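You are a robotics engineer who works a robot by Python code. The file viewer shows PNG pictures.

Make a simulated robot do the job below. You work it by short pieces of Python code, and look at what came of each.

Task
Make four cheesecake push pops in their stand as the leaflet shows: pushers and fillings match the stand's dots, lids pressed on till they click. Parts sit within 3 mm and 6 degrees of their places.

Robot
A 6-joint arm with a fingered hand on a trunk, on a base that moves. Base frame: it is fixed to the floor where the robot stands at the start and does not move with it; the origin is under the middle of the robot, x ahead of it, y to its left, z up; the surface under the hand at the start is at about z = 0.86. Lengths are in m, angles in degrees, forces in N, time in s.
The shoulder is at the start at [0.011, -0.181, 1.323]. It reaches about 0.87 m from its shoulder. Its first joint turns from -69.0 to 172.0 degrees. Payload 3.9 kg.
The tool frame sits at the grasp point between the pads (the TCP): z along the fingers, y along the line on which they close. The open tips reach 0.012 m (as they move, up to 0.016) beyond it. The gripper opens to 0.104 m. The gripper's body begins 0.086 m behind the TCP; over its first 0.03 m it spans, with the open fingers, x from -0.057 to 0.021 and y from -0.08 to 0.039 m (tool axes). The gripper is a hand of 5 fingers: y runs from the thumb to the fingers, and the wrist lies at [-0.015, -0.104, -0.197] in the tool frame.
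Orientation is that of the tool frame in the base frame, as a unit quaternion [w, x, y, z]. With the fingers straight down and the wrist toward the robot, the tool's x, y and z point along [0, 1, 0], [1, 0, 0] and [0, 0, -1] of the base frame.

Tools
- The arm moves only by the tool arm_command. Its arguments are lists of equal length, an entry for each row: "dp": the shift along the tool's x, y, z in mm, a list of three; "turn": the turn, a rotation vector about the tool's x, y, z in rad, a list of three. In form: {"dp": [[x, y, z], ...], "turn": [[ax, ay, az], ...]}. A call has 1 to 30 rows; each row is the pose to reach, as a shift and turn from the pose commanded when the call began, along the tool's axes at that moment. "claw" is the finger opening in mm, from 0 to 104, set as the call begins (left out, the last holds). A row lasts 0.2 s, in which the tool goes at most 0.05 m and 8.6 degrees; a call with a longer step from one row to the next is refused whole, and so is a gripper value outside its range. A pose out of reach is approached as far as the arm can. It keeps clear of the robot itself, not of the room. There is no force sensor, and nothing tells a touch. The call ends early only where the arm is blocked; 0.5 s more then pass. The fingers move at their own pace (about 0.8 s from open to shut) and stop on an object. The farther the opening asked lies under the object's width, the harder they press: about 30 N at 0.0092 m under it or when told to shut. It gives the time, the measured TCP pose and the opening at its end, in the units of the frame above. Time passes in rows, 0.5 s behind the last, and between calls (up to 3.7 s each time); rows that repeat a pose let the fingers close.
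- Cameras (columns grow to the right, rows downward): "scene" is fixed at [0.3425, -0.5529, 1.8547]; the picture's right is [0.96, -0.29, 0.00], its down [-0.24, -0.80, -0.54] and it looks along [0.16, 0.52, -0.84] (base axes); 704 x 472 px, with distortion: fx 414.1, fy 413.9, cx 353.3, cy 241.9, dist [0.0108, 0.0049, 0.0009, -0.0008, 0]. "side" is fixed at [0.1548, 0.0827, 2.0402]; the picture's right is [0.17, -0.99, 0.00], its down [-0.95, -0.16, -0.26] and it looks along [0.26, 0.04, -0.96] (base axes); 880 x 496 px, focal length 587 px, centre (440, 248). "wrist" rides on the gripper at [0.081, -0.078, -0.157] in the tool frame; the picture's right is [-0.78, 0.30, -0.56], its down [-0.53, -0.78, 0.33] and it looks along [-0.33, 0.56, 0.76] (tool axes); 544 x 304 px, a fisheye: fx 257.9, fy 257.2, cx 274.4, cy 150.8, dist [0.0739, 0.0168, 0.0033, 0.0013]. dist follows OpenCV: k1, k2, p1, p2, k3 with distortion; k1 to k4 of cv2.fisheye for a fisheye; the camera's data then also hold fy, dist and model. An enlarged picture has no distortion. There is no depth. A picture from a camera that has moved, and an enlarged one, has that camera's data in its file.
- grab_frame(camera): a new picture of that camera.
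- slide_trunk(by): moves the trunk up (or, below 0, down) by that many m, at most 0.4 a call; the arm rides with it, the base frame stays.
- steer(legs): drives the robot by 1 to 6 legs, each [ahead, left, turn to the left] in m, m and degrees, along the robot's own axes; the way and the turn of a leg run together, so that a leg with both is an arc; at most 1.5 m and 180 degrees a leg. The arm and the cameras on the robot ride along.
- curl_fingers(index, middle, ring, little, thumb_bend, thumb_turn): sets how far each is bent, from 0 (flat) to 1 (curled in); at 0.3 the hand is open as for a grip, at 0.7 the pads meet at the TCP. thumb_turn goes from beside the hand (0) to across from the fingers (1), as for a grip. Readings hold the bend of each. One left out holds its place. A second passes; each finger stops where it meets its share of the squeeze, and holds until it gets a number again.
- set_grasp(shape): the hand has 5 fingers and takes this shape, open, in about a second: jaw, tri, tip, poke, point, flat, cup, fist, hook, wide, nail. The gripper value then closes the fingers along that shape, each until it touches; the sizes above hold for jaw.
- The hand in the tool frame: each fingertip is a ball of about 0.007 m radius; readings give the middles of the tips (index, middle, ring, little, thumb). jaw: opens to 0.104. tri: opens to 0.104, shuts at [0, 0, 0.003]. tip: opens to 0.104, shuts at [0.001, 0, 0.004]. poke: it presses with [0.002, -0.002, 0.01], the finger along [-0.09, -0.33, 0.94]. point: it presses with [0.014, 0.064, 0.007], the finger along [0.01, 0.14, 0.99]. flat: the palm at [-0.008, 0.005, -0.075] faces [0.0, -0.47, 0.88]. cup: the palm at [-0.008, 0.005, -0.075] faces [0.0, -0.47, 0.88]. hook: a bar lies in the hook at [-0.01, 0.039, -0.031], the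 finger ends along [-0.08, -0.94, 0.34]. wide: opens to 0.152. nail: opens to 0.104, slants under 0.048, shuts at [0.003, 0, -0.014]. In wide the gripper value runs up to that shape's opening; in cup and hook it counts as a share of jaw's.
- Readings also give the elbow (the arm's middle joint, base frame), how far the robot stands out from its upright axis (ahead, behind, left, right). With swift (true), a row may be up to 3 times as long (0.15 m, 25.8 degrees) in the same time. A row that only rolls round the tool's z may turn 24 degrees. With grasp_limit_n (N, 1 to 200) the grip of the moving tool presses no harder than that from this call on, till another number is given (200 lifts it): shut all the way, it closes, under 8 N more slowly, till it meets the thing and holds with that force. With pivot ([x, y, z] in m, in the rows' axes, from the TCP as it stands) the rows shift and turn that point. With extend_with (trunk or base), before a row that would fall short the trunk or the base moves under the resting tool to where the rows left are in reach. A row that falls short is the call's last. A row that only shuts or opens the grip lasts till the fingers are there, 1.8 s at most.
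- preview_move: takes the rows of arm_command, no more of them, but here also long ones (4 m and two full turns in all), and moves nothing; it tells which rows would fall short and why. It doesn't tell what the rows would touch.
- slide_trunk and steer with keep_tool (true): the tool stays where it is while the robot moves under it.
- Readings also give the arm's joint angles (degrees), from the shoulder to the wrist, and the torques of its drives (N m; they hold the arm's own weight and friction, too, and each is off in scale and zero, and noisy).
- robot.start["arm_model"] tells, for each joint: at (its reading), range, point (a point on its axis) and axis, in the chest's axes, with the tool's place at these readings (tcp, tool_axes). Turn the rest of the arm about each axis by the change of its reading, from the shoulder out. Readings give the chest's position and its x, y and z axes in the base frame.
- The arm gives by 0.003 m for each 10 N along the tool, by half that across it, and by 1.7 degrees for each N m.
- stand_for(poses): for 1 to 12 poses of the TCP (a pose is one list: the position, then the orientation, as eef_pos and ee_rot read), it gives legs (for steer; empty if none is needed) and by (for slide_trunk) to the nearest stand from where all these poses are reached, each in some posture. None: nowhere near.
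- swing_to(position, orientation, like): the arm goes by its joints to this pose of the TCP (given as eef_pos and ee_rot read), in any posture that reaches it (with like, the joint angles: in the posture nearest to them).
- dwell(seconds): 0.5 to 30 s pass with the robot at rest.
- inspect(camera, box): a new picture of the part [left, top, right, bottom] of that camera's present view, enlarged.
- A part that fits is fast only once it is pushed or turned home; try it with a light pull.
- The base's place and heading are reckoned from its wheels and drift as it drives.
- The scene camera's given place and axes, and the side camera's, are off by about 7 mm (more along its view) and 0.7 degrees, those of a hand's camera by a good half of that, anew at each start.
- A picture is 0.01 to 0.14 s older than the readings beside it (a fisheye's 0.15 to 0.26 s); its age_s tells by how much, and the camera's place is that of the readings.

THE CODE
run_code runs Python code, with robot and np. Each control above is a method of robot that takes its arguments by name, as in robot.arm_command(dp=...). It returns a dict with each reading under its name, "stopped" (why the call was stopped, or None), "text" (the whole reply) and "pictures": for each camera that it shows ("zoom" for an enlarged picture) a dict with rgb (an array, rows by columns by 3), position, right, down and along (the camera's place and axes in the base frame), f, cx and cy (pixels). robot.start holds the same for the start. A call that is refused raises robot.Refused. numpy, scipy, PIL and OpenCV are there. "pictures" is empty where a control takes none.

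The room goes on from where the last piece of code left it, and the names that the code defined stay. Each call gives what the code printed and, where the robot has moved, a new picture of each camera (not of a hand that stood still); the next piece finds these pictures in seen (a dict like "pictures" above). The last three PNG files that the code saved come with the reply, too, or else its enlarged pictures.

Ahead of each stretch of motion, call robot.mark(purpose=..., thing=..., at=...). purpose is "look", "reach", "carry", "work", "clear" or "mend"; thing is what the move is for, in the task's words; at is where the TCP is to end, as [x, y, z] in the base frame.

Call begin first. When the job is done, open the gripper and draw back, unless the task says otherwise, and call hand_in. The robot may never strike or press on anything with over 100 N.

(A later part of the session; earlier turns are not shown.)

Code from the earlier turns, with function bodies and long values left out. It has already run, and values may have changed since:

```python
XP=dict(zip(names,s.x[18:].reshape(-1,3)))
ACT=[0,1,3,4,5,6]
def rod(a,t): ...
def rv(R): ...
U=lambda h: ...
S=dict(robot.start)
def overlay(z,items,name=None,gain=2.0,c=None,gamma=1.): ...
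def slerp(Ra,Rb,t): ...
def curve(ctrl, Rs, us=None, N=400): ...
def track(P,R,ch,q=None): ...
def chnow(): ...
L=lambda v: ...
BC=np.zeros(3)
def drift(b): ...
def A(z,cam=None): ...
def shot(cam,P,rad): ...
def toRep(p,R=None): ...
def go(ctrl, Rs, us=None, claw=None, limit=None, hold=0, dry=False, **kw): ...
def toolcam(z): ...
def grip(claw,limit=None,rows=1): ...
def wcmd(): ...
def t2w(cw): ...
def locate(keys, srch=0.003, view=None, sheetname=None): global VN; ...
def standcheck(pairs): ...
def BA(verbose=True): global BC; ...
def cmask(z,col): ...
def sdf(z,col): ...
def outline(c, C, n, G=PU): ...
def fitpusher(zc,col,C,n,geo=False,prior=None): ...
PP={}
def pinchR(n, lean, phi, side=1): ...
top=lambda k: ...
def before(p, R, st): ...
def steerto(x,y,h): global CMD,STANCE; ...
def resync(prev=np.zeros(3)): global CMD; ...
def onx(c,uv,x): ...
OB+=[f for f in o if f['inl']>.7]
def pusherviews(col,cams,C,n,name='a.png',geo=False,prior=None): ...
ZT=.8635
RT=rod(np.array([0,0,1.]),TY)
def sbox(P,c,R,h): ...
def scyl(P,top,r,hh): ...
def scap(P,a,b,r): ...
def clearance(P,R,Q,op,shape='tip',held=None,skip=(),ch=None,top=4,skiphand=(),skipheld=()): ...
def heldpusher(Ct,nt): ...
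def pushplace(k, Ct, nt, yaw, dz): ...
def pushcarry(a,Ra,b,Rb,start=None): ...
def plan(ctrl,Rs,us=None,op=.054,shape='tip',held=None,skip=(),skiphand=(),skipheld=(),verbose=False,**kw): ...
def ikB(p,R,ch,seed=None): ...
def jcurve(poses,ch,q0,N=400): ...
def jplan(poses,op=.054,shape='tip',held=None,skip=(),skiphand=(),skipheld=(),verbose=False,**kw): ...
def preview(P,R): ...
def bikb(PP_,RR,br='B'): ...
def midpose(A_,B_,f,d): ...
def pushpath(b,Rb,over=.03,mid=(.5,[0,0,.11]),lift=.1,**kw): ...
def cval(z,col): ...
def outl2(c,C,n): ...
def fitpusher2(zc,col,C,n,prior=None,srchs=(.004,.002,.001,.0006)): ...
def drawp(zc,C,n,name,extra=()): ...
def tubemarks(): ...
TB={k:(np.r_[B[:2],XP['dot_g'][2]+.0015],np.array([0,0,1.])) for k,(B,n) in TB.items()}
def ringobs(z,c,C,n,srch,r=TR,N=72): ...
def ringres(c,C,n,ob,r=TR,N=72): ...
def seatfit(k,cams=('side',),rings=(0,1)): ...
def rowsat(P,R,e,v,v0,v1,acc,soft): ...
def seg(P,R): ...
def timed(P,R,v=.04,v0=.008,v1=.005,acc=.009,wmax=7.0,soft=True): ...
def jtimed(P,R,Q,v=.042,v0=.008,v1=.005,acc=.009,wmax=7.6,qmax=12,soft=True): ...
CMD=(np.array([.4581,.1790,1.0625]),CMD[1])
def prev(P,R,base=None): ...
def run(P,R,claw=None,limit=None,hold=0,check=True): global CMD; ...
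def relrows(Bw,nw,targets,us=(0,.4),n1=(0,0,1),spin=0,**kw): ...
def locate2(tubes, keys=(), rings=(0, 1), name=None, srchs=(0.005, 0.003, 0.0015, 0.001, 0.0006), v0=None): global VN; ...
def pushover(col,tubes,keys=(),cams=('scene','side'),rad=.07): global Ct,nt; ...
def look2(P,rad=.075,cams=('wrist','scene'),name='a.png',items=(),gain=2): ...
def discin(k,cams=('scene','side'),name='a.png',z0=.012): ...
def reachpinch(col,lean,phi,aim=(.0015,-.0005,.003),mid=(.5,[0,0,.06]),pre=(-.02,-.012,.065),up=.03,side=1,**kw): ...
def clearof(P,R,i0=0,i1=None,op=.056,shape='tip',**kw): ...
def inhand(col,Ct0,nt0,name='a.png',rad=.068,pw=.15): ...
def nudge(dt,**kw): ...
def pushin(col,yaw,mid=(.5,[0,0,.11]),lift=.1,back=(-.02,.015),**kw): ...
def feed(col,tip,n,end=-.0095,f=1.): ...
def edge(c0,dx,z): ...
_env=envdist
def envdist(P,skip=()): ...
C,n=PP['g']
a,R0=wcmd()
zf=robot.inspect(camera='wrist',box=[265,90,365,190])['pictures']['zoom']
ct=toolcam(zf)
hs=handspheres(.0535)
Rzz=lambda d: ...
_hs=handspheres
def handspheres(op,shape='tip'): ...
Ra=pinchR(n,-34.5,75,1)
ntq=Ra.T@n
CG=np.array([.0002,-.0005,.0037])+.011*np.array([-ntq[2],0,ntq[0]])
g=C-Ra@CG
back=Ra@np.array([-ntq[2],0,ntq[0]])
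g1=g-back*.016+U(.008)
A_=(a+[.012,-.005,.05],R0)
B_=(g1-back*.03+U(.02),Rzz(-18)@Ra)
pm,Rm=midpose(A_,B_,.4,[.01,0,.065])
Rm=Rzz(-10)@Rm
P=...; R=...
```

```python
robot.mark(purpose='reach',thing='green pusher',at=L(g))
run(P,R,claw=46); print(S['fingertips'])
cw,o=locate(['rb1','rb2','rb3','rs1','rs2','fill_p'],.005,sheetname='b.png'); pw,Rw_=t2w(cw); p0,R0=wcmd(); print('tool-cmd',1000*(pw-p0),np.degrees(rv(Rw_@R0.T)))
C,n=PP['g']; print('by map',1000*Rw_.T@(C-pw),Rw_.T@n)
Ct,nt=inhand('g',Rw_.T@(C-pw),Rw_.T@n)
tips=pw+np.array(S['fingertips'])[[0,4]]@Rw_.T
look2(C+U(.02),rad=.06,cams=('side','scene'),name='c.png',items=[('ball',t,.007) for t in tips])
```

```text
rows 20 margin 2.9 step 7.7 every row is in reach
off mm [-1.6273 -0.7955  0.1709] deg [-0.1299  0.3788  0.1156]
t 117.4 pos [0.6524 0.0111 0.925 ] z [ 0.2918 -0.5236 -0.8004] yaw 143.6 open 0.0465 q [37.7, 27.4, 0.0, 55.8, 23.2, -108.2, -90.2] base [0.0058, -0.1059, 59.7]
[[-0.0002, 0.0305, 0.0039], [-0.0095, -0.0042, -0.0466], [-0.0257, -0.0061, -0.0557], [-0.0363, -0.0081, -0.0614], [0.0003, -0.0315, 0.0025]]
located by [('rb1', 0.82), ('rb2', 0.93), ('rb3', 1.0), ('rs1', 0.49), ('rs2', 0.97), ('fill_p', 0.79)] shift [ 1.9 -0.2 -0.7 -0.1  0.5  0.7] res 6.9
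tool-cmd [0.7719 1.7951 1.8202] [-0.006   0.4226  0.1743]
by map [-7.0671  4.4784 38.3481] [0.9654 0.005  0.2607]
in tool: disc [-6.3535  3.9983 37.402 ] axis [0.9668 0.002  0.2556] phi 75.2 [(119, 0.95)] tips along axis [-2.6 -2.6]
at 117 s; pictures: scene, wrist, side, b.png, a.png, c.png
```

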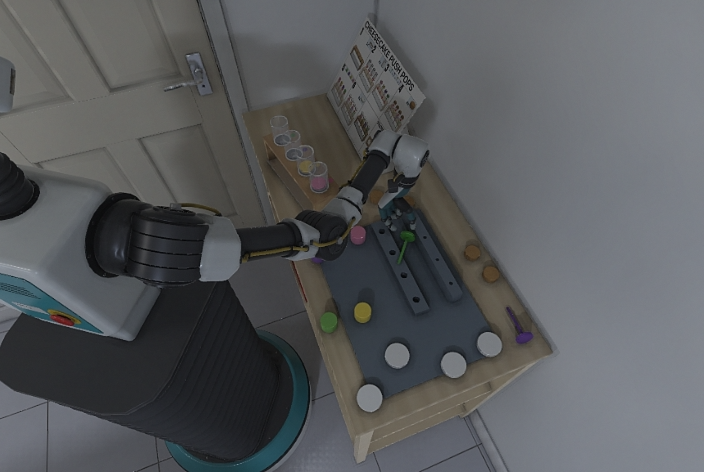

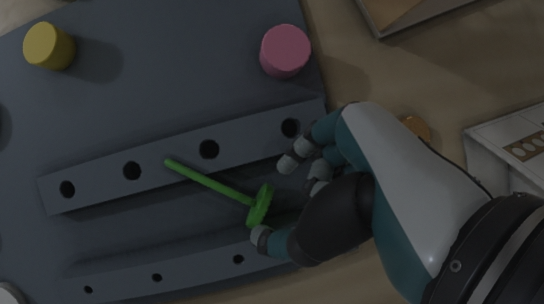

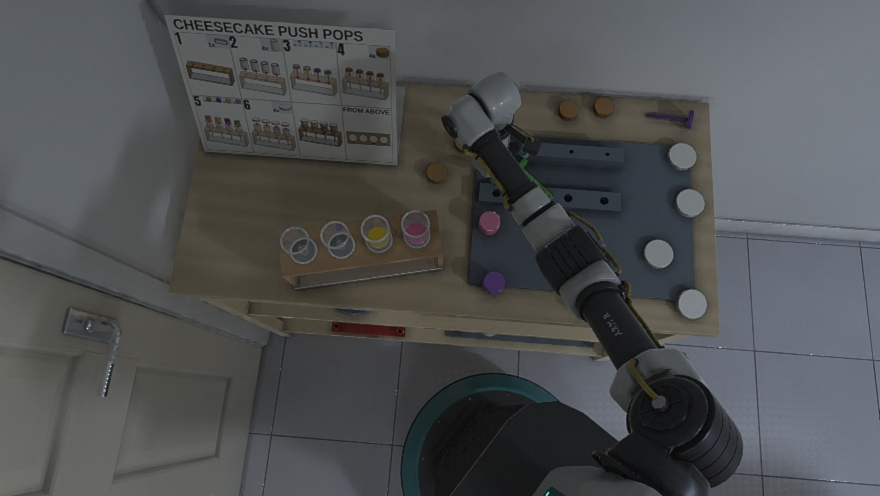

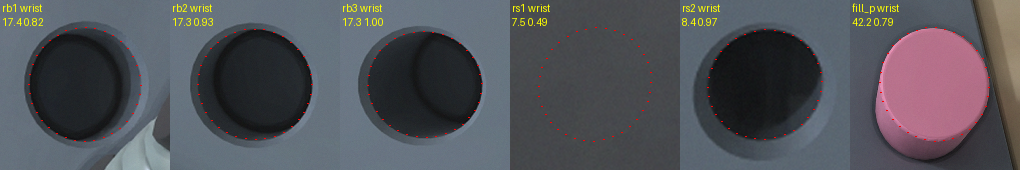

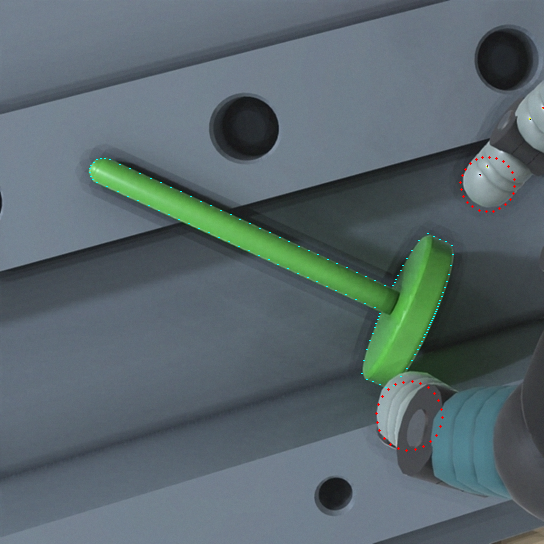

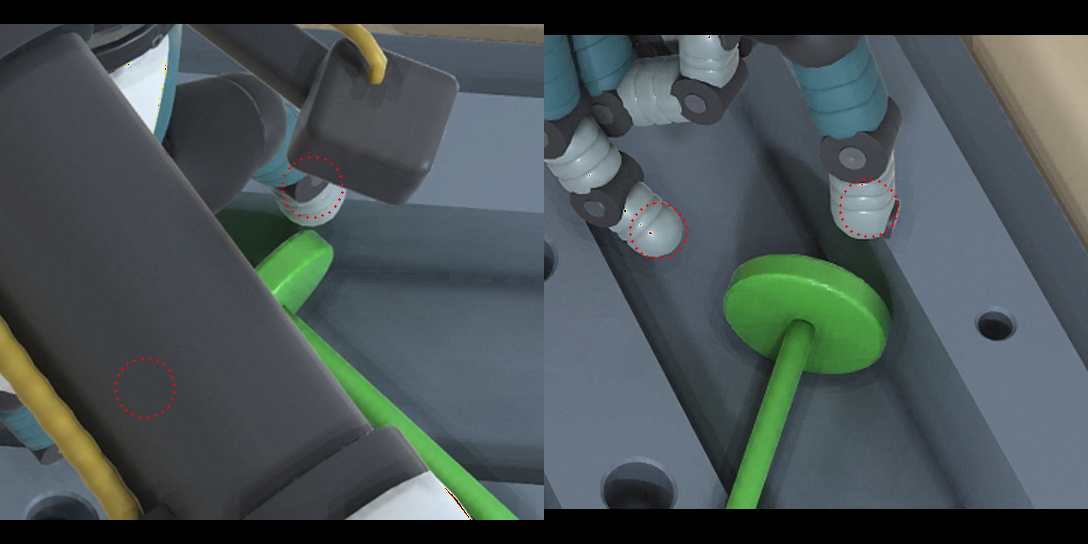

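```python
OB+=[f for f in o if f['inl']>.75 and f['name']!='fill_p']
Cm=(Ct+Rw_.T@(C-pw))/2; tgt=CG+[-.0002,.0007,0]; d=Cm-tgt; print(d*1000)
p0,R0=wcmd(); e=p0+R0@d
P,R=timed(*curve([toRep(p0),toRep(p0+R0@(d*[.9,.4,.45])),toRep(e)],[CMD[1],CMD[1]]),v=.008,v0=.006,acc=.003)
Q,m,dq=track(P,R,chnow(),np.array(S['joint angles'],float))
Rz,t=drift(BC); off=Rz.T@(pw-p0)
print(clearance(P+off,R,Q,.046,skip=('pug',),top=3))
run(P,R)
Ct,nt=inhand('g',tgt,nt)
cw,o=locate(['rb2','rb3','rs2'],.004); pw,Rw_=t2w(cw); print('by map',1000*Rw_.T@(C-pw))
tips=pw+np.array(S['fingertips'])[[0,4]]@Rw_.T
look2(C+U(.01),rad=.05,cams=('scene',),name='c.png',items=[('ball',t,.007) for t in tips])
```

```text
[-3.8633  4.0384 23.5499]
[(1, 'hand', 'rail big', 'row 6', 'sph 1'), (4, 'hand', 'rail small', 'row 6', 'sph 11'), (7, 'hand', 'tray', 'row 6', 'sph 0')]
rows 7 margin 9.0 step 2.0 every row is in reach
off mm [-0.9946  0.0285 -0.1393] deg [-0.1299  0.3788  0.1156]
t 119.1 pos [0.66   0.0043 0.9028] z [ 0.2918 -0.5236 -0.8004] yaw 143.6 open 0.0465 q [38.7, 27.3, 0.0, 49.6, 22.2, -103.4, -92.6] base [0.0058, -0.1059, 59.7]
in tool: disc [-2.8264 -0.2118 14.0298] axis [0.9651 0.0049 0.2617] phi 74.8 [(114, 0.96)] tips along axis [ 0.  -0.2]
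located by [('rb2', 0.89), ('rb3', 1.0), ('rs2', 0.95)] shift [ 1.1 -1.1 -0.7  0.3  0.1 -0.3] res 0.3
by map [-3.6165  0.3686 14.906 ]
at 119 s; pictures: scene, wrist, side, a.png, c.png
```

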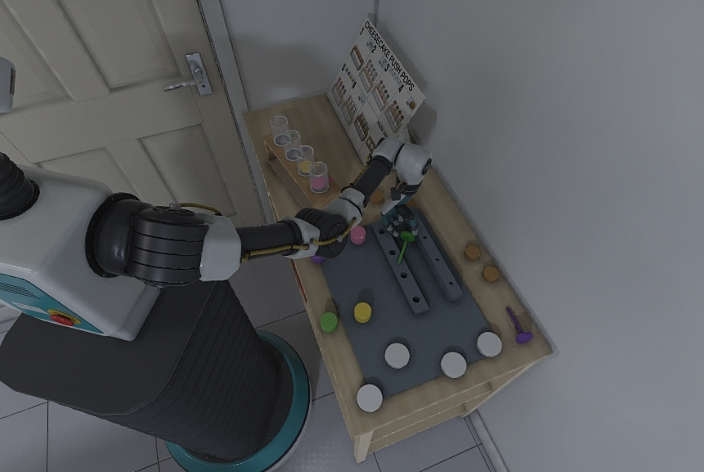

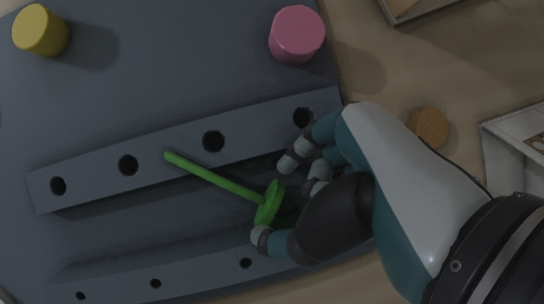

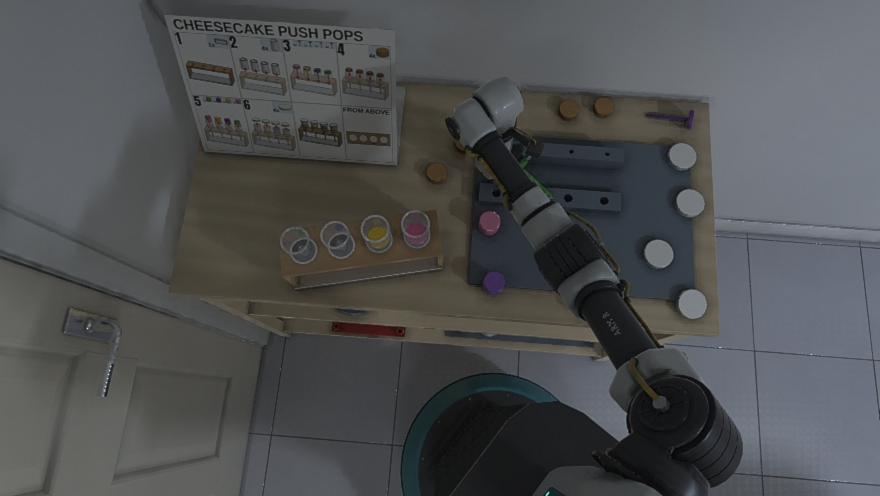

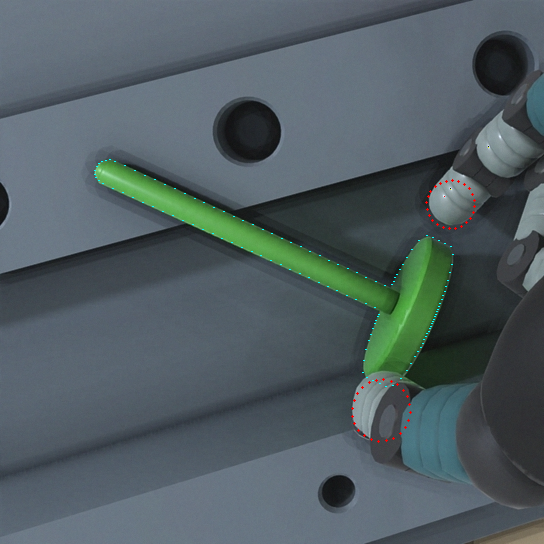

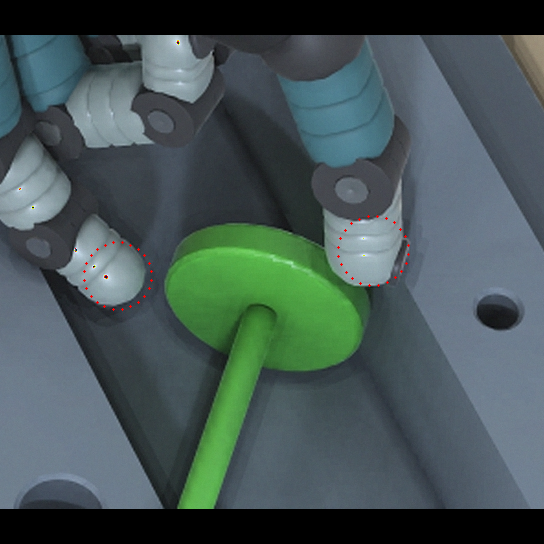

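```python
grip(0,7)
Ct,nt=inhand('g',Ct,nt)
look2(C+U(.01),rad=.05,cams=('scene',),name='c.png')
```

```text
t 120.7 pos [0.6604 0.0046 0.9031] z [ 0.2929 -0.5214 -0.8015] yaw 143.6 open 0.0297 q [38.8, 27.3, 0.0, 49.6, 22.2, -103.4, -92.6] base [0.0058, -0.1059, 59.7]
[[0.0001, 0.02, 0.0044], [-0.0084, -0.0037, -0.0521], [-0.0247, -0.007, -0.0605], [-0.0354, -0.0085, -0.0654], [-0.0002, -0.0229, 0.0029]] [0.59, 0.97, 0.99, 1.0, 0.59, 1.0]
in tool: disc [-2.8662 -0.2733 14.1881] axis [ 0.9668 -0.0069  0.2555] phi 75.2 [(109, 0.98)] tips along axis [ 0.2 -0.2]
at 121 s; pictures: scene, wrist, side, a.png, c.png
```

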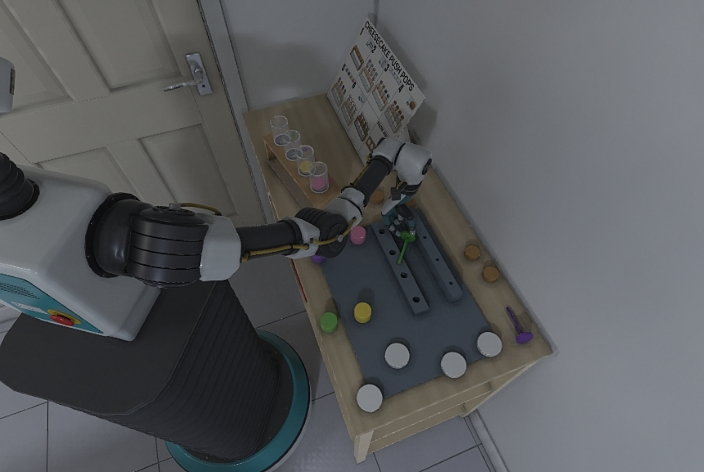

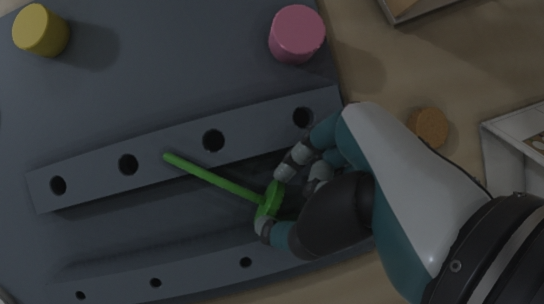

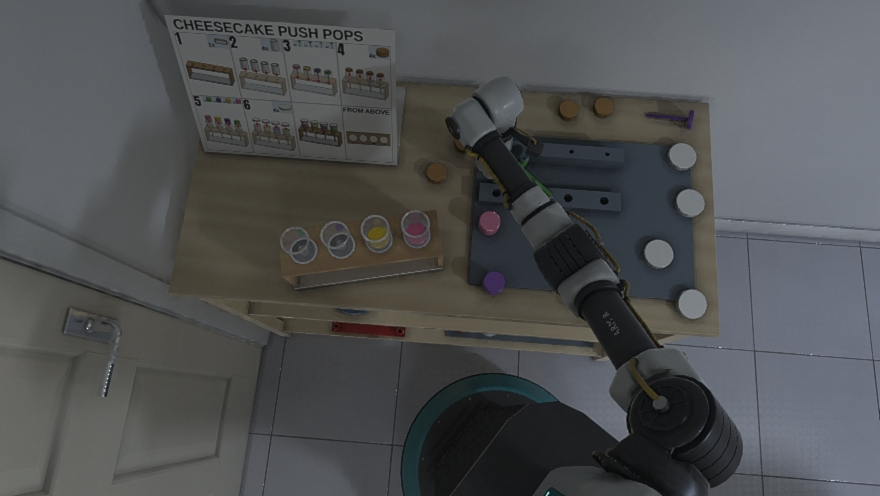

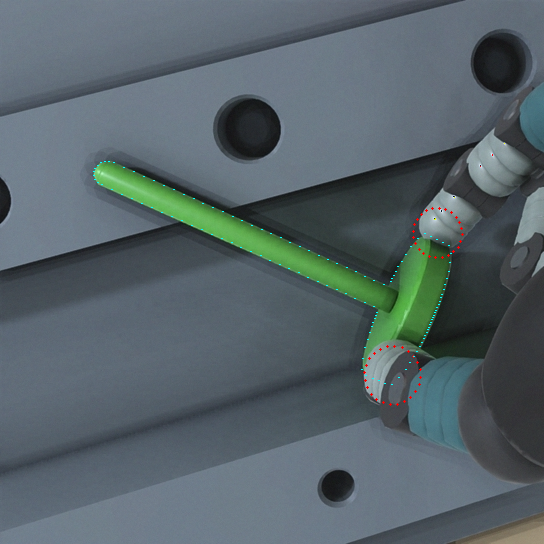

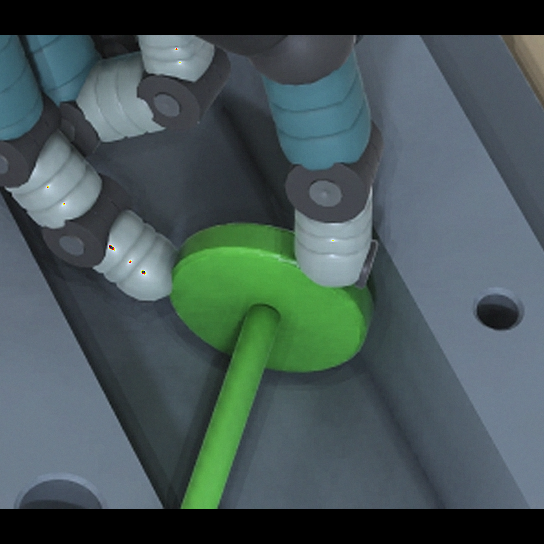

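```python
robot.mark(purpose='carry',thing='green pusher into the green tube',at=L(TB['g'][0]+U(.082)))
p0,R0=wcmd()
go([p0+[-.003,.002,.012],p0+[-.008,.006,.028]],[R0],v=.012,v0=.005,acc=.004)
Ct,nt=inhand('g',Ct,nt); print(S['fingertips'])
look2(C+U(.03),rad=.06,cams=('scene',),name='c.png')
```

```text
rows 8 margin 6.7 step 2.4 every row is in reach
off mm [-1.2131  0.7038  0.1607] deg [0.014 0.325 0.155]
t 122.8 pos [0.6518 0.011  0.9311] z [ 0.2929 -0.5214 -0.8015] yaw 143.6 open 0.0 q [37.2, 27.9, 0.0, 57.7, 23.9, -109.5, -89.6] base [0.0058, -0.1059, 59.7]
in tool: disc [-10.1156   5.2708  43.1441] axis [0.9695 0.0235 0.2441] phi 75.9 [(94, 0.91)] tips along axis [2.2 0.1]
[[0.0019, 0.0038, 0.0046], [-0.0085, -0.004, -0.0499], [-0.0249, -0.0074, -0.0583], [-0.0354, -0.0087, -0.0646], [0.0001, -0.008, 0.0042]]
at 123 s; pictures: scene, wrist, side, a.png, c.png
```

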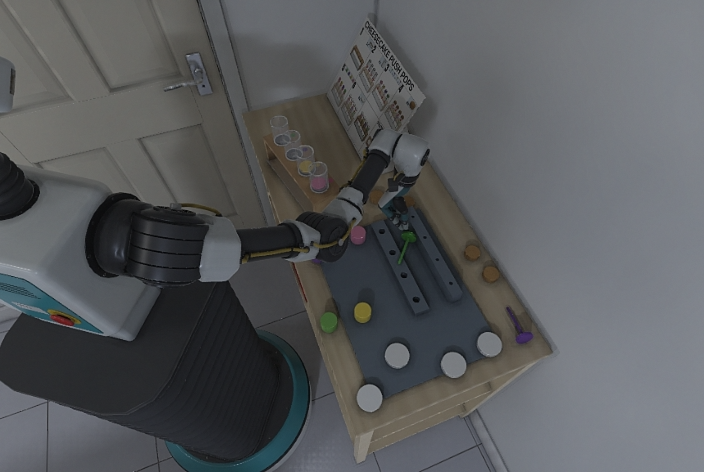

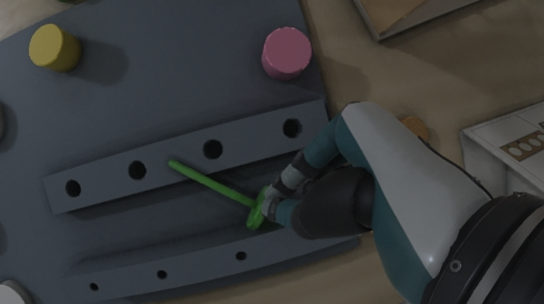

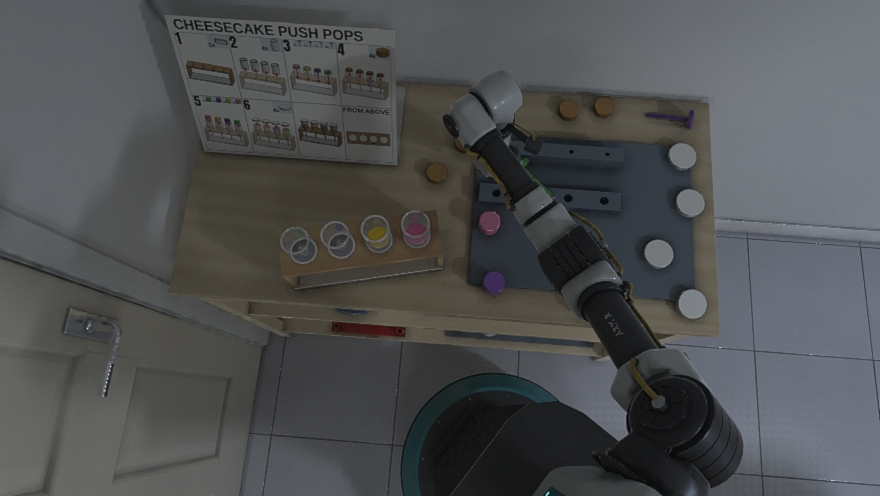

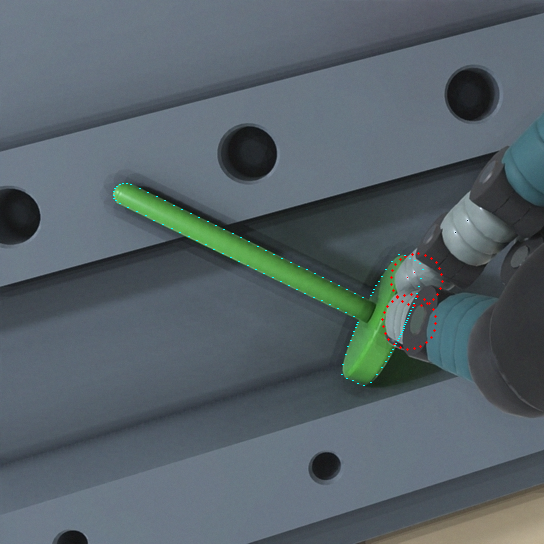

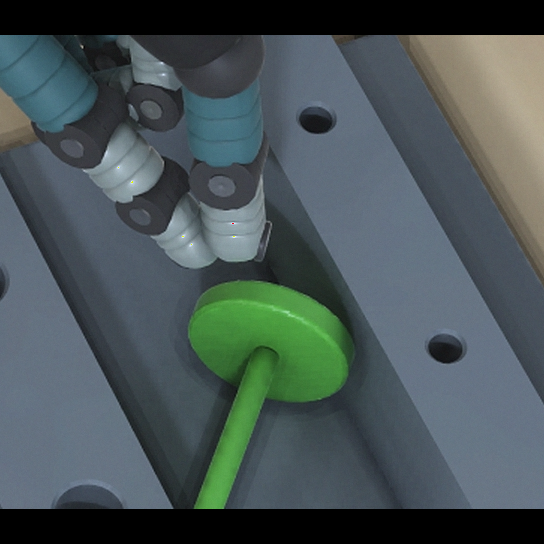

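```python
zc=[(q,A(q)) for q in (shot(c,PP['g'][0]+PP['g'][1]*.03,.068) for c in ('scene',))]
cw,o=locate(['rb1','rb2','rb3','rs2'],.004); q=shot('wrist',C+n*.035,.068); zc.append((q,A(q)))
C,n,inl=fitpusher2(zc,'g',*PP['g']); print(C,n,inl); PP['g']=(C,n)
c_,Rc_=chnow()
def mq(p,R):
    q,m,_=bikb(np.array([Rc_.T@(toRep(p)-c_)]),np.array([Rc_.T@toRep(p,R)[1]])); return q[0],m[0]
for lean in (-5,-15,-25):
    for phi in (90,100):
        Ra=pinchR(n,lean,phi,1); gq=C+n*.022-Ra@[0,-.001,.001]; q,m=mq(gq,Ra); q2,m2=mq(gq+U(.04),Ra)
        print(lean,phi,np.round(q[ACT]),int(m),int(m2),clearance(toRep(gq)[None],toRep(gq,Ra)[1][None],q[None],.018,skip=('pug',),top=2))
for xy in ((.545,-.03),(.545,-.07),(.52,-.05)):
  for yaw in (100,120,144):
    n2=np.array([np.cos(np.radians(yaw+90))*.978,np.sin(np.radians(yaw+90))*.978,-.208]); C2=np.r_[xy,.892]; out=[]
    for phi,lean in ((60,0),(60,-12),(70,0),(70,-12),(100,-12)):
        Ra=pinchR(n2,lean,phi,1); out.append((int(mq(C2,Ra)[1]),int(mq(C2+U(.05),Ra)[1])))
    print(xy,yaw,out,np.round(mq(C2,pinchR(n2,-12,60,1))[0][ACT]))
```

```text
located by [('rb1', 0.92), ('rb2', 0.89), ('rb3', 1.0), ('rs2', 1.0)] shift [ 2.   0.3 -0.3 -0.1  0.4  0. ] res 0.1
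[ 0.6716 -0.001   0.8933] [-0.6052 -0.7955 -0.0298] [(119, 0.95), (95, 0.86)]
-5 90 [  29.   44.   52.   68.  -98. -107.] 17 14 [(6, 'hand', 'rail big', 'row 0', 'sph 0'), (7, 'hand', 'rail small', 'row 0', 'sph 12')]
-5 100 [  16.   50.   66.   81.  -86. -107.] 28 28 [(6, 'hand', 'rail big', 'row 0', 'sph 0'), (10, 'hand', 'rail small', 'row 0', 'sph 12')]
-15 90 [ 22.  43.  65.  61. -95. -98.] 19 16 [(4, 'hand', 'rail big', 'row 0', 'sph 1'), (7, 'hand', 'tray', 'row 0', 'sph 0')]
-15 100 [ 11.  49.  76.  70. -83. -99.] 31 30 [(3, 'hand', 'rail big', 'row 0', 'sph 1'), (7, 'hand', 'tray', 'row 0', 'sph 0')]
-25 90 [ 19.  40.  73.  50. -95. -92.] 20 16 [(-1, 'hand', 'rail big', 'row 0', 'sph 1'), (5, 'hand', 'tray', 'row 0', 'sph 0')]
-25 100 [  9.  46.  84.  57. -84. -93.] 31 29 [(-2, 'hand', 'rail big', 'row 0', 'sph 1'), (5, 'hand', 'tray', 'row 0', 'sph 0')]
(0.545, -0.03) 100 [(49, 49), (40, 44), (45, -99), (42, 36), (27, -99)] [ -5.  55.  92.  82. -75. -33.]
(0.545, -0.03) 120 [(25, 27), (23, 23), (41, 46), (35, 38), (28, -99)] [  5.  48.  85.  77. -92. -52.]
(0.545, -0.03) 144 [(4, 3), (6, 4), (17, 17), (18, 18), (33, -99)] [  14.   40.   80.   67. -108.  -74.]
(0.545, -0.07) 100 [(47, 29), (49, 40), (33, -99), (39, -99), (11, -99)] [-15.  64.  94.  93. -65. -36.]
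(0.545, -0.07) 120 [(30, 35), (29, 33), (49, 39), (45, 39), (-99, -99)] [ -4.  56.  88.  86. -85. -54.]
(0.545, -0.07) 144 [(7, 8), (11, 11), (22, 25), (26, 30), (-99, -99)] [   6.   47.   85.   75. -104.  -74.]
(0.52, -0.05) 100 [(46, 32), (44, 38), (33, -99), (36, -99), (23, -99)] [-15.  62.  99.  88. -65. -31.]
(0.52, -0.05) 120 [(33, 38), (29, 33), (47, 39), (40, 34), (14, -99)] [ -4.  53.  94.  83. -85. -49.]
(0.52, -0.05) 144 [(9, 9), (10, 10), (23, 27), (24, 28), (-99, -99)] [   5.   44.   90.   73. -104.  -69.]
at 123 s; pictures: 586_zoom.png, 587_zoom.png, 588_zoom.png
```

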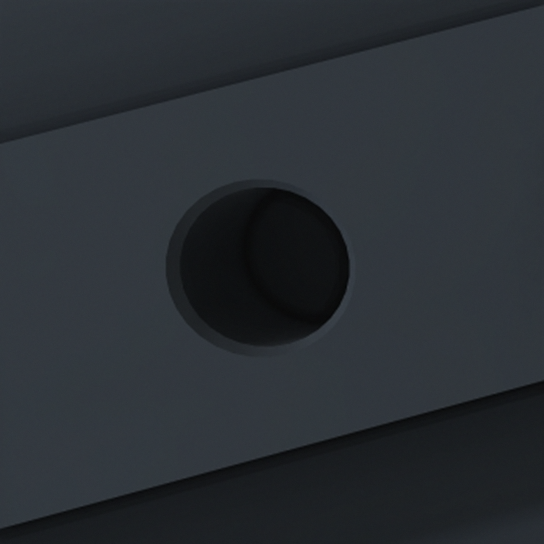

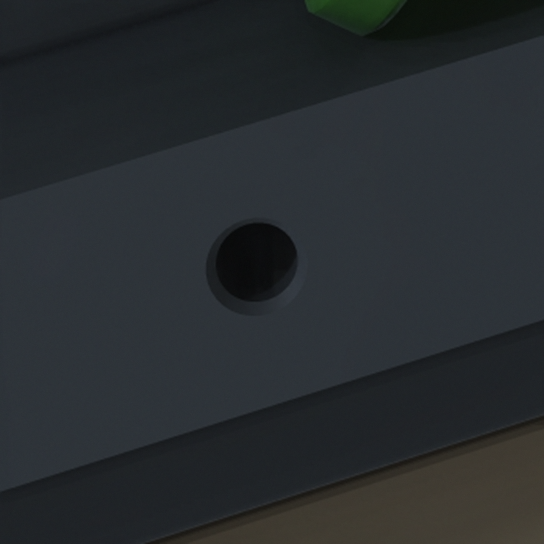

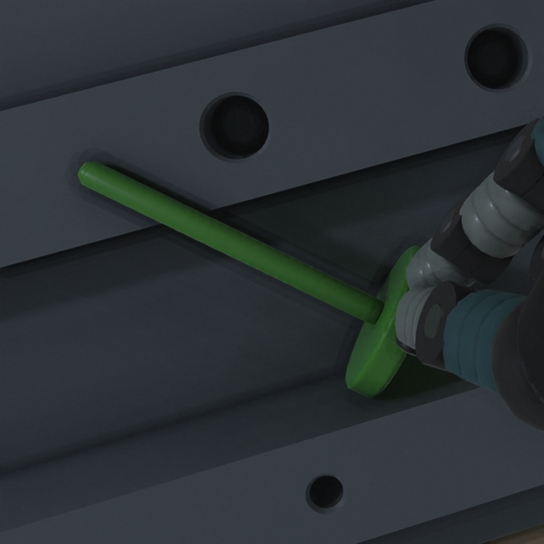

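```python
C=C*[1,1,0]+[-.0004,.0004,.8922]; n=np.array([-.605,-.796,-.016]); n/=np.linalg.norm(n); PP['g']=(C,n)
pw,Rw_=t2w(cw); p0,R0=wcmd(); bias=pw-p0; print(bias*1000)
Ra=pinchR(n,-4,94,1); RG=np.array([0,-.001,.001]); gq=C+n*.025-Ra@RG-bias
robot.mark(purpose='mend',thing='green pusher, by its rod',at=L(gq))
P,R=jplan([(p0+n*.012+U(.008),slerp(R0,Ra,.35)),(gq+U(.04),Ra),(gq+U(.02),Ra),(gq,Ra)],op=.019,skip=('pug',),verbose=True,v=.035,acc=.007)
Rz,t=drift(BC); hs=handspheres(.019); X=(P@Rz.T+t+bias)[:,None]+np.einsum('nij,kj->nki',Rz@R,hs[:,:3])
ax_=np.abs((X-C)@n)-.0036; ra_=np.linalg.norm((X-C)-((X-C)@n)[...,None]*n,axis=-1)-.0207; dd=np.hypot(np.maximum(ax_,0),np.maximum(ra_,0))-hs[:,3]; print('to disc',np.round(dd.min(1)*1000),dd.argmin(1))
```

```text
[1.2516 0.9584 1.6838]
rows 13 margin 6.7 step 11.0 end [  24.   46.   57.   74.  -94. -106.]
  clear [(2, 'hand', 'rail big', 'row 11', 'sph 0'), (8, 'hand', 'tray', 'row 12', 'sph 0'), (11, 'hand', 'rail small', 'row 12', 'sph 12'), (16, 'hand', 'table', 'row 12', 'sph 0')]
[[ 653    9  931   36   29   58   26 -108  -90]
 [ 653    6  930   35   31   60   31 -108  -89]
 [ 652    2  929   32   34   63   38 -108  -89]
 [ 650   -3  929   29   37   66   47 -106  -90]
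 [ 648  -10  927   26   42   68   58 -104  -92]
 [ 649  -16  926   24   46   67   68 -100  -96]
 [ 651  -21  926   22   49   65   76  -97  -99]
 [ 653  -22  912   22   48   62   77  -95 -103]
 [ 653  -22  899   23   47   59   75  -95 -105]
 [ 652  -22  893   24   46   57   74  -94 -106]
 [ 652  -22  892   24   46   57   74  -94 -106]
 [ 652  -22  891   24   46   57   74  -94 -106]
 [ 652  -22  891   24   46   57   74  -94 -106]]
to disc [14. 13. 13. 15. 16. 18. 19. 14. 10.  7.  6.  6.  6.] [ 0  0  0  0 11 11 11 11  4  4  4  4  4]
at 123 s; pictures: none, as the robot has not moved
```

```python
run(P,R,claw=18); print(S['fingertips'])
Ct,nt=inhand('g',Ra.T@(C-gq-bias),Ra.T@n)
cw,o=locate(['rb2','rb3','rs2'],.004); pw,Rw_=t2w(cw); Cm=Rw_.T@(C-pw); print('by map',1000*Cm,'rod at x=0',1000*(Cm-Cm[0]/nt[0]*nt),1000*(Ct-Ct[0]/nt[0]*nt))
look2(C+n*.02,rad=.05,cams=('scene',),name='c.png')
```

```text
rows 13 margin 6.7 step 11.0 every row is in reach
off mm [-0.3581 -0.0106  0.1597] deg [-0.0589  0.2081 -0.1293]
t 125.7 pos [ 0.652  -0.0218  0.8912] z [ 0.1038  0.0245 -0.9943] yaw 142.4 open 0.0193 q [22.9, 46.3, 0.0, 59.0, 74.8, -94.5, -105.0] base [0.0058, -0.1059, 59.7]
[[-0.0006, 0.0161, 0.0048], [-0.0093, -0.004, -0.0478], [-0.0256, -0.0069, -0.0549], [-0.0363, -0.0078, -0.0622], [0.0, -0.0175, 0.0026]]
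in tool: disc [-23.7306  -3.6065  -0.4191] axis [ 0.9959 -0.0102 -0.0902] phi 95.2 [(67, 1.0)] tips along axis [22.4 23.5]
located by [('rb2', 0.91), ('rb3', 0.88), ('rs2', 1.0)] shift [ 1.1 -0.   1.   0.2  0.2 -0.4] res 0.3
by map [-24.4129  -1.2419   2.863 ] rod at x=0 [ 0.     -1.4917  0.6509] [ 0.     -3.8492 -2.5694]
at 126 s; pictures: scene, wrist, side, a.png, c.png
```

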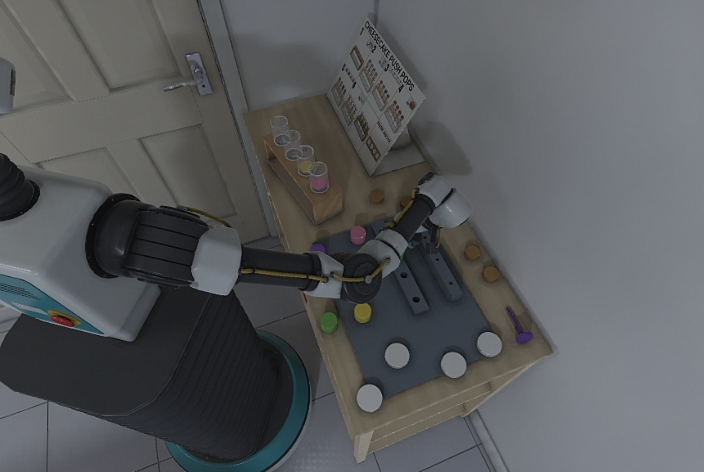

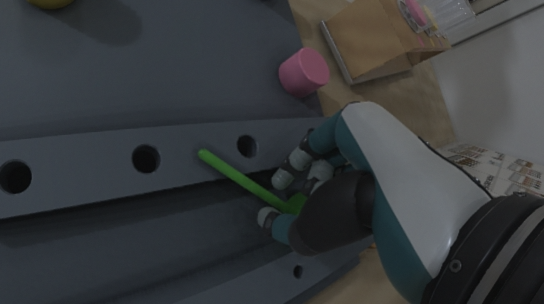

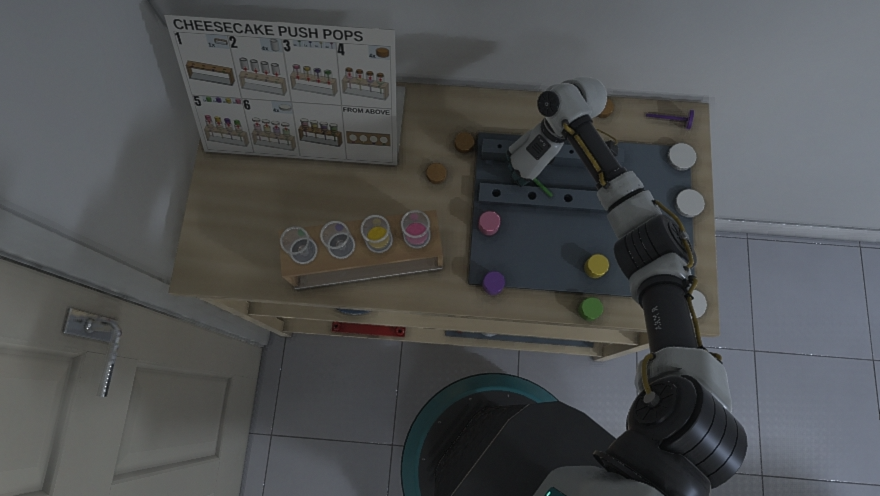

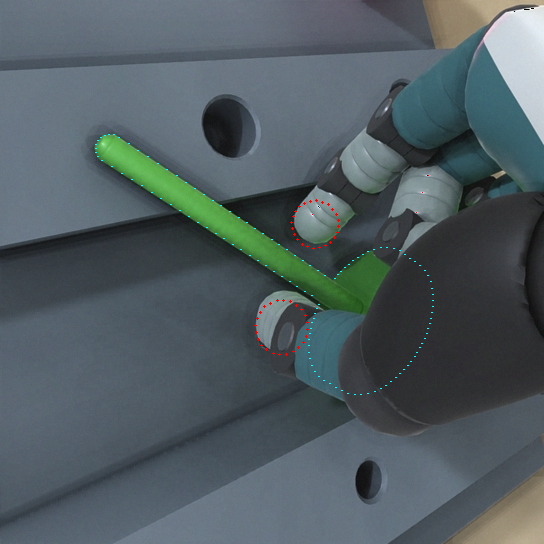

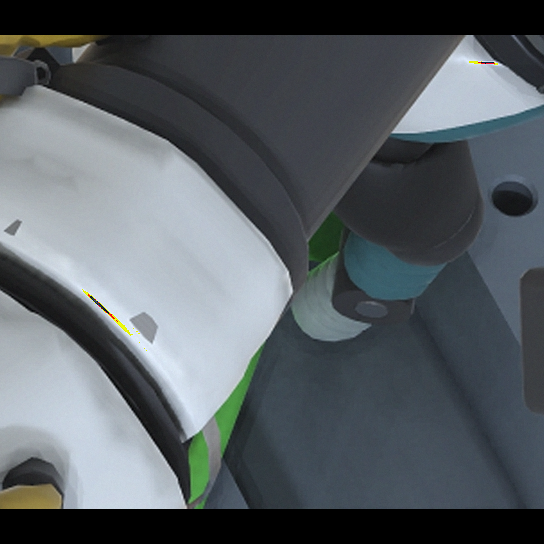

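```python
grip(0,7)
Ct,nt=inhand('g',Cm,nt,pw=1.)
def laypose(xy,yaw,dip,zc):
    n2=np.array([np.cos(np.radians(yaw+90))*np.cos(np.radians(dip)),np.sin(np.radians(yaw+90))*np.cos(np.radians(dip)),-np.sin(np.radians(dip))])
    R=pinchR(n2,-4,np.degrees(np.arctan2(nt[0],nt[2])),1); return np.r_[xy,zc]-R@Ct,R
b,Rb=laypose((.55,-.022),118,8,.8925); b=b-bias; p0,R0=wcmd()
P,R=jplan([(p0+[-.002,0,.018],R0),(p0+[-.008,.004,.045],R0),(b+[.012,.006,.04],slerp(R0,Rb,.8)),(b+U(.016),Rb),(b,Rb)],op=.006,skip=('pug',),held=heldpusher(Ct,nt),verbose=True,v=.035,acc=.007); print(prev(P,R))
clearof(P,R,2,-5,op=.006,held=heldpusher(Ct,nt),skip=('pug',))
```

```text
t 127.3 pos [ 0.6522 -0.022   0.8914] z [ 0.1038  0.0245 -0.9943] yaw 142.4 open 0.003 q [22.9, 46.4, 0.0, 59.0, 74.8, -94.5, -104.9] base [0.0058, -0.1059, 59.7]
[[0.0017, 0.0054, 0.0036], [-0.0092, -0.0037, -0.053], [-0.025, -0.0071, -0.0619], [-0.0361, -0.008, -0.0671], [0.0001, -0.0102, 0.0036]] [0.69, 0.97, 0.99, 1.0, 0.68, 1.0]
in tool: disc [-20.7839   1.4887   3.9687] axis [ 0.9684 -0.1101 -0.224 ] phi 103.0 [(55, 0.98)] tips along axis [21.4 21.6]
Traceback (most recent call last):
  File "code97", line 8, in <module>
    P,R=jplan([(p0+[-.002,0,.018],R0),(p0+[-.008,.004,.045],R0),(b+[.012,.006,.04],slerp(R0,Rb,.8)),(b+U(.016),Rb),(b,Rb)],op=.006,skip=('pug',),held=heldpusher(Ct,nt),verbose=True,v=.035,acc=.007); print(prev(P,R))
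        ~~~~~^^^^^^^^^^^^^^^^^^^^^^^^^^^^^^^^^^^^^^^^^^^^^^^^^^^^^^^^^^^^^^^^^^^^^^^^^^^^^^^^^^^^^^^^^^^^^^^^^^^^^^^^^^^^^^^^^^^^^^^^^^^^^^^^^^^^^^^^^^^^^^^^^^^^^^^^^^^^^^^^^^^^^^^^^^^^^^^^^^^^^^^^
  File "code63", line 25, in jplan
    P,R=jtimed(*jcurve([CMD]+[toRep(p,r) for p,r in poses],ch,q0),**kw); P[-1],R[-1]=toRep(*poses[-1])
                ~~~~~~^^^^^^^^^^^^^^^^^^^^^^^^^^^^^^^^^^^^^^^^^^^
  File "code63", line 11, in jcurve
    for p,R in poses: qs.append(ikB(p,R,ch,qs[-1] if qs else q0))
                                ~~~^^^^^^^^^^^^^^^^^^^^^^^^^^^^^
  File "code63", line 7, in ikB
    if m[0]<0: raise RuntimeError('no posture for %s (%s)'%(p,np.round(q[0])))
               ^^^^^^^^^^^^^^^^^^^^^^^^^^^^^^^^^^^^^^^^^^^^^^^^^^^^^^^^^^^^^^^
RuntimeError: no posture for [ 0.5415 -0.0286  0.9272] ([ -48.  109.    0.  105.  171.   -8. -123.])
at 127 s; pictures: scene, wrist, side, a.png
```

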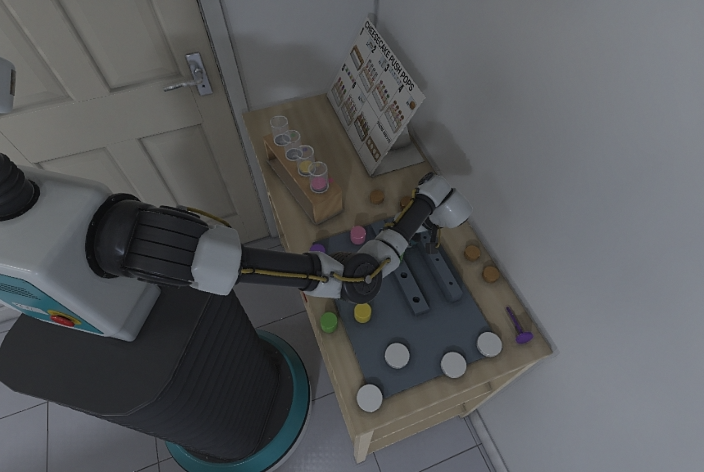

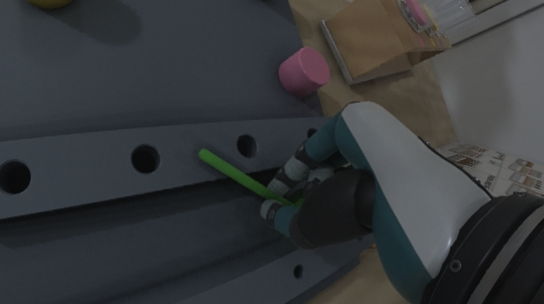

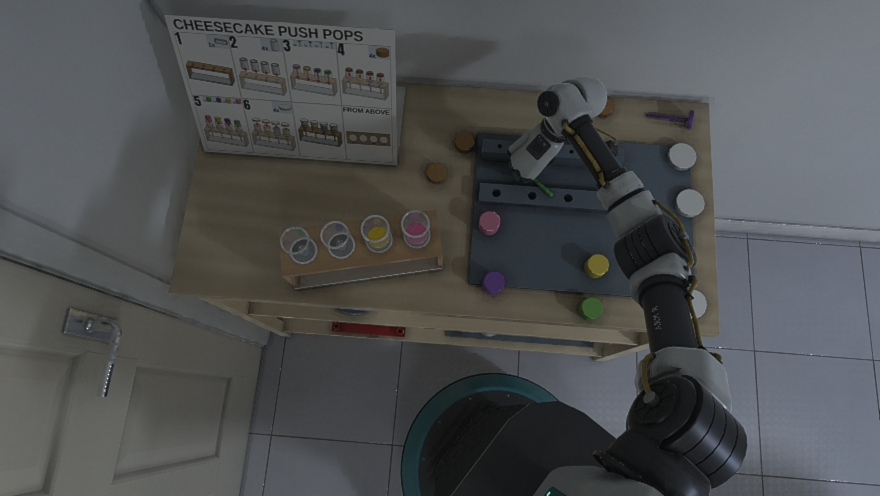

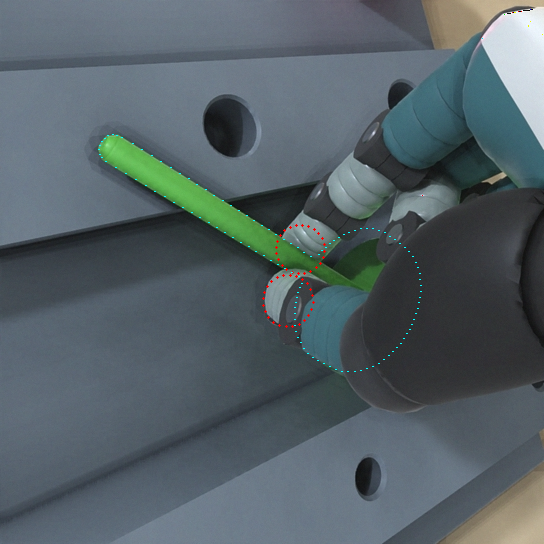

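```python
Ct=np.array([-.024,.0003,.0029]); nt=np.array([.995,-.045,-.09]); nt/=np.linalg.norm(nt)
def laypose(xy,yaw,dip,lean,zc=.8925):
    n2=np.array([np.cos(np.radians(yaw+90))*np.cos(np.radians(dip)),np.sin(np.radians(yaw+90))*np.cos(np.radians(dip)),-np.sin(np.radians(dip))])
    R=pinchR(n2,lean,np.degrees(np.arctan2(nt[0],nt[2])),1); return np.r_[xy,zc]-R@Ct,R
for yaw in (110,122,135):
    for lean in (-10,-25):
        for dip in (3,8):
            b,Rb=laypose((.552,-.022),yaw,dip,lean); q,m=mq(b,Rb); q2,m2=mq(b+[.012,.006,.04],Rb); print(yaw,lean,dip,np.round(q[ACT]),int(m),np.round(q2[ACT]),int(m2))
```

```text
110 -10 3 [-27.  64. 113.  65. -48. -36.] 31 [-39.  88. 116.  73. -29. -25.] -99
110 -10 8 [-30.  63. 115.  56. -43. -32.] 28 [-43.  87. 118.  61. -26. -18.] -99
110 -25 3 [-12.  44. 112.  44. -80. -38.] 31 [-10.  51. 115.  50. -82. -33.] 28
110 -25 8 [-15.  43. 115.  38. -77. -37.] 29 [-14.  51. 118.  44. -78. -32.] 25
122 -10 3 [-25.  65. 110.  75. -51. -53.] 33 [-31.  82. 113.  86. -40. -50.] 31
122 -10 8 [-30.  68. 113.  70. -42. -50.] 30 [-43.  93. 116.  80. -22. -42.] -99
122 -25 3 [-13.  47. 113.  49. -79. -49.] 31 [-12.  55. 115.  56. -79. -45.] 28
122 -25 8 [-17.  48. 115.  44. -73. -47.] 28 [-17.  57. 118.  51. -72. -42.] 25
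135 -10 3 [-20.  64. 107.  83. -59. -71.] 37 [-22.  76. 109.  92. -54. -69.] 35
135 -10 8 [-27.  69. 110.  82. -48. -71.] 34 [-40.  95. 111. 104. -27. -73.] -99
135 -25 3 [-14.  50. 112.  55. -78. -62.] 31 [-13.  58. 115.  61. -78. -58.] 29
135 -25 8 [-19.  52. 115.  52. -70. -60.] 29 [-20.  63. 118.  59. -67. -54.] 26
at 127 s; pictures: none, as the robot has not moved
```

```python
b,Rb=laypose((.552,-.026),116,9,-22,.893); b=b-bias*[1,1,.6]; p0,R0=wcmd()
P,R=jplan([(p0+[-.002,0,.018],R0),(p0+[-.008,.004,.05],R0),(b+[.014,.006,.05],slerp(R0,Rb,.8)),(b+U(.018),Rb),(b,Rb)],op=.006,skip=('pug',),held=heldpusher(Ct,nt),verbose=True,v=.035,acc=.007); print(prev(P,R))
clearof(P,R,3,-6,op=.006,held=heldpusher(Ct,nt),skip=('pug',)); clearof(P,R,-1,None,op=.03,skip=('pug',))
```

```text
rows 17 margin 19.8 step 11.6 end [-21.  51. 116.  45. -66. -39.]
  clear [(1, 'held', 'tray', 'row 16', 'sph 4'), (4, 'hand', 'tray', 'row 16', 'sph 0'), (5, 'held', 'rail small', 'row 0', 'sph 6'), (7, 'held', 'rail big', 'row 0', 'sph 2')]
[[ 652  -22  898   23   47   59   75  -95 -105]
 [ 651  -21  912   22   48   63   77  -95 -102]
 [ 649  -22  930   19   51   68   80  -95  -98]
 [ 655  -35  935   15   54   74   79  -91  -92]
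 [ 659  -49  938    9   57   80   78  -86  -84]
 [ 659  -59  942    1   61   88   76  -79  -74]
 [ 646  -60  945   -8   66   97   73  -70  -63]
 [ 616  -52  942  -16   69  106   69  -63  -52]
 [ 584  -43  937  -22   71  112   66  -58  -44]
 [ 553  -38  930  -25   71  117   61  -55  -38]
 [ 535  -37  919  -25   65  119   55  -59  -35]
 [ 531  -38  907  -24   58  118   49  -63  -36]
 [ 529  -38  897  -22   54  117   46  -65  -37]
 [ 528  -38  891  -21   52  117   45  -66  -39]
 [ 528  -38  889  -21   51  116   45  -66  -39]
 [ 528  -38  889  -21   51  116   45  -66  -39]
 [ 528  -38  889  -21   51  116   45  -66  -39]]
(True, 'every row is in reach')
  rows 3 on: [(11, 'held', 'rail small', 'row 1', 'sph 4'), (28, 'held', 'rail big', 'row 6', 'sph 4'), (30, 'hand', 'rail small', 'row 0', 'sph 11'), (31, 'held', 'tray', 'row 7', 'sph 4')]
  rows -1 on: [(-1, 'hand', 'tray', 'row 0', 'sph 0'), (7, 'hand', 'table', 'row 0', 'sph 0'), (20, 'hand', 'fill_p', 'row 0', 'sph 5'), (50, 'hand', 'rail big', 'row 0', 'sph 11')]
at 127 s; pictures: scene, wrist, side
```

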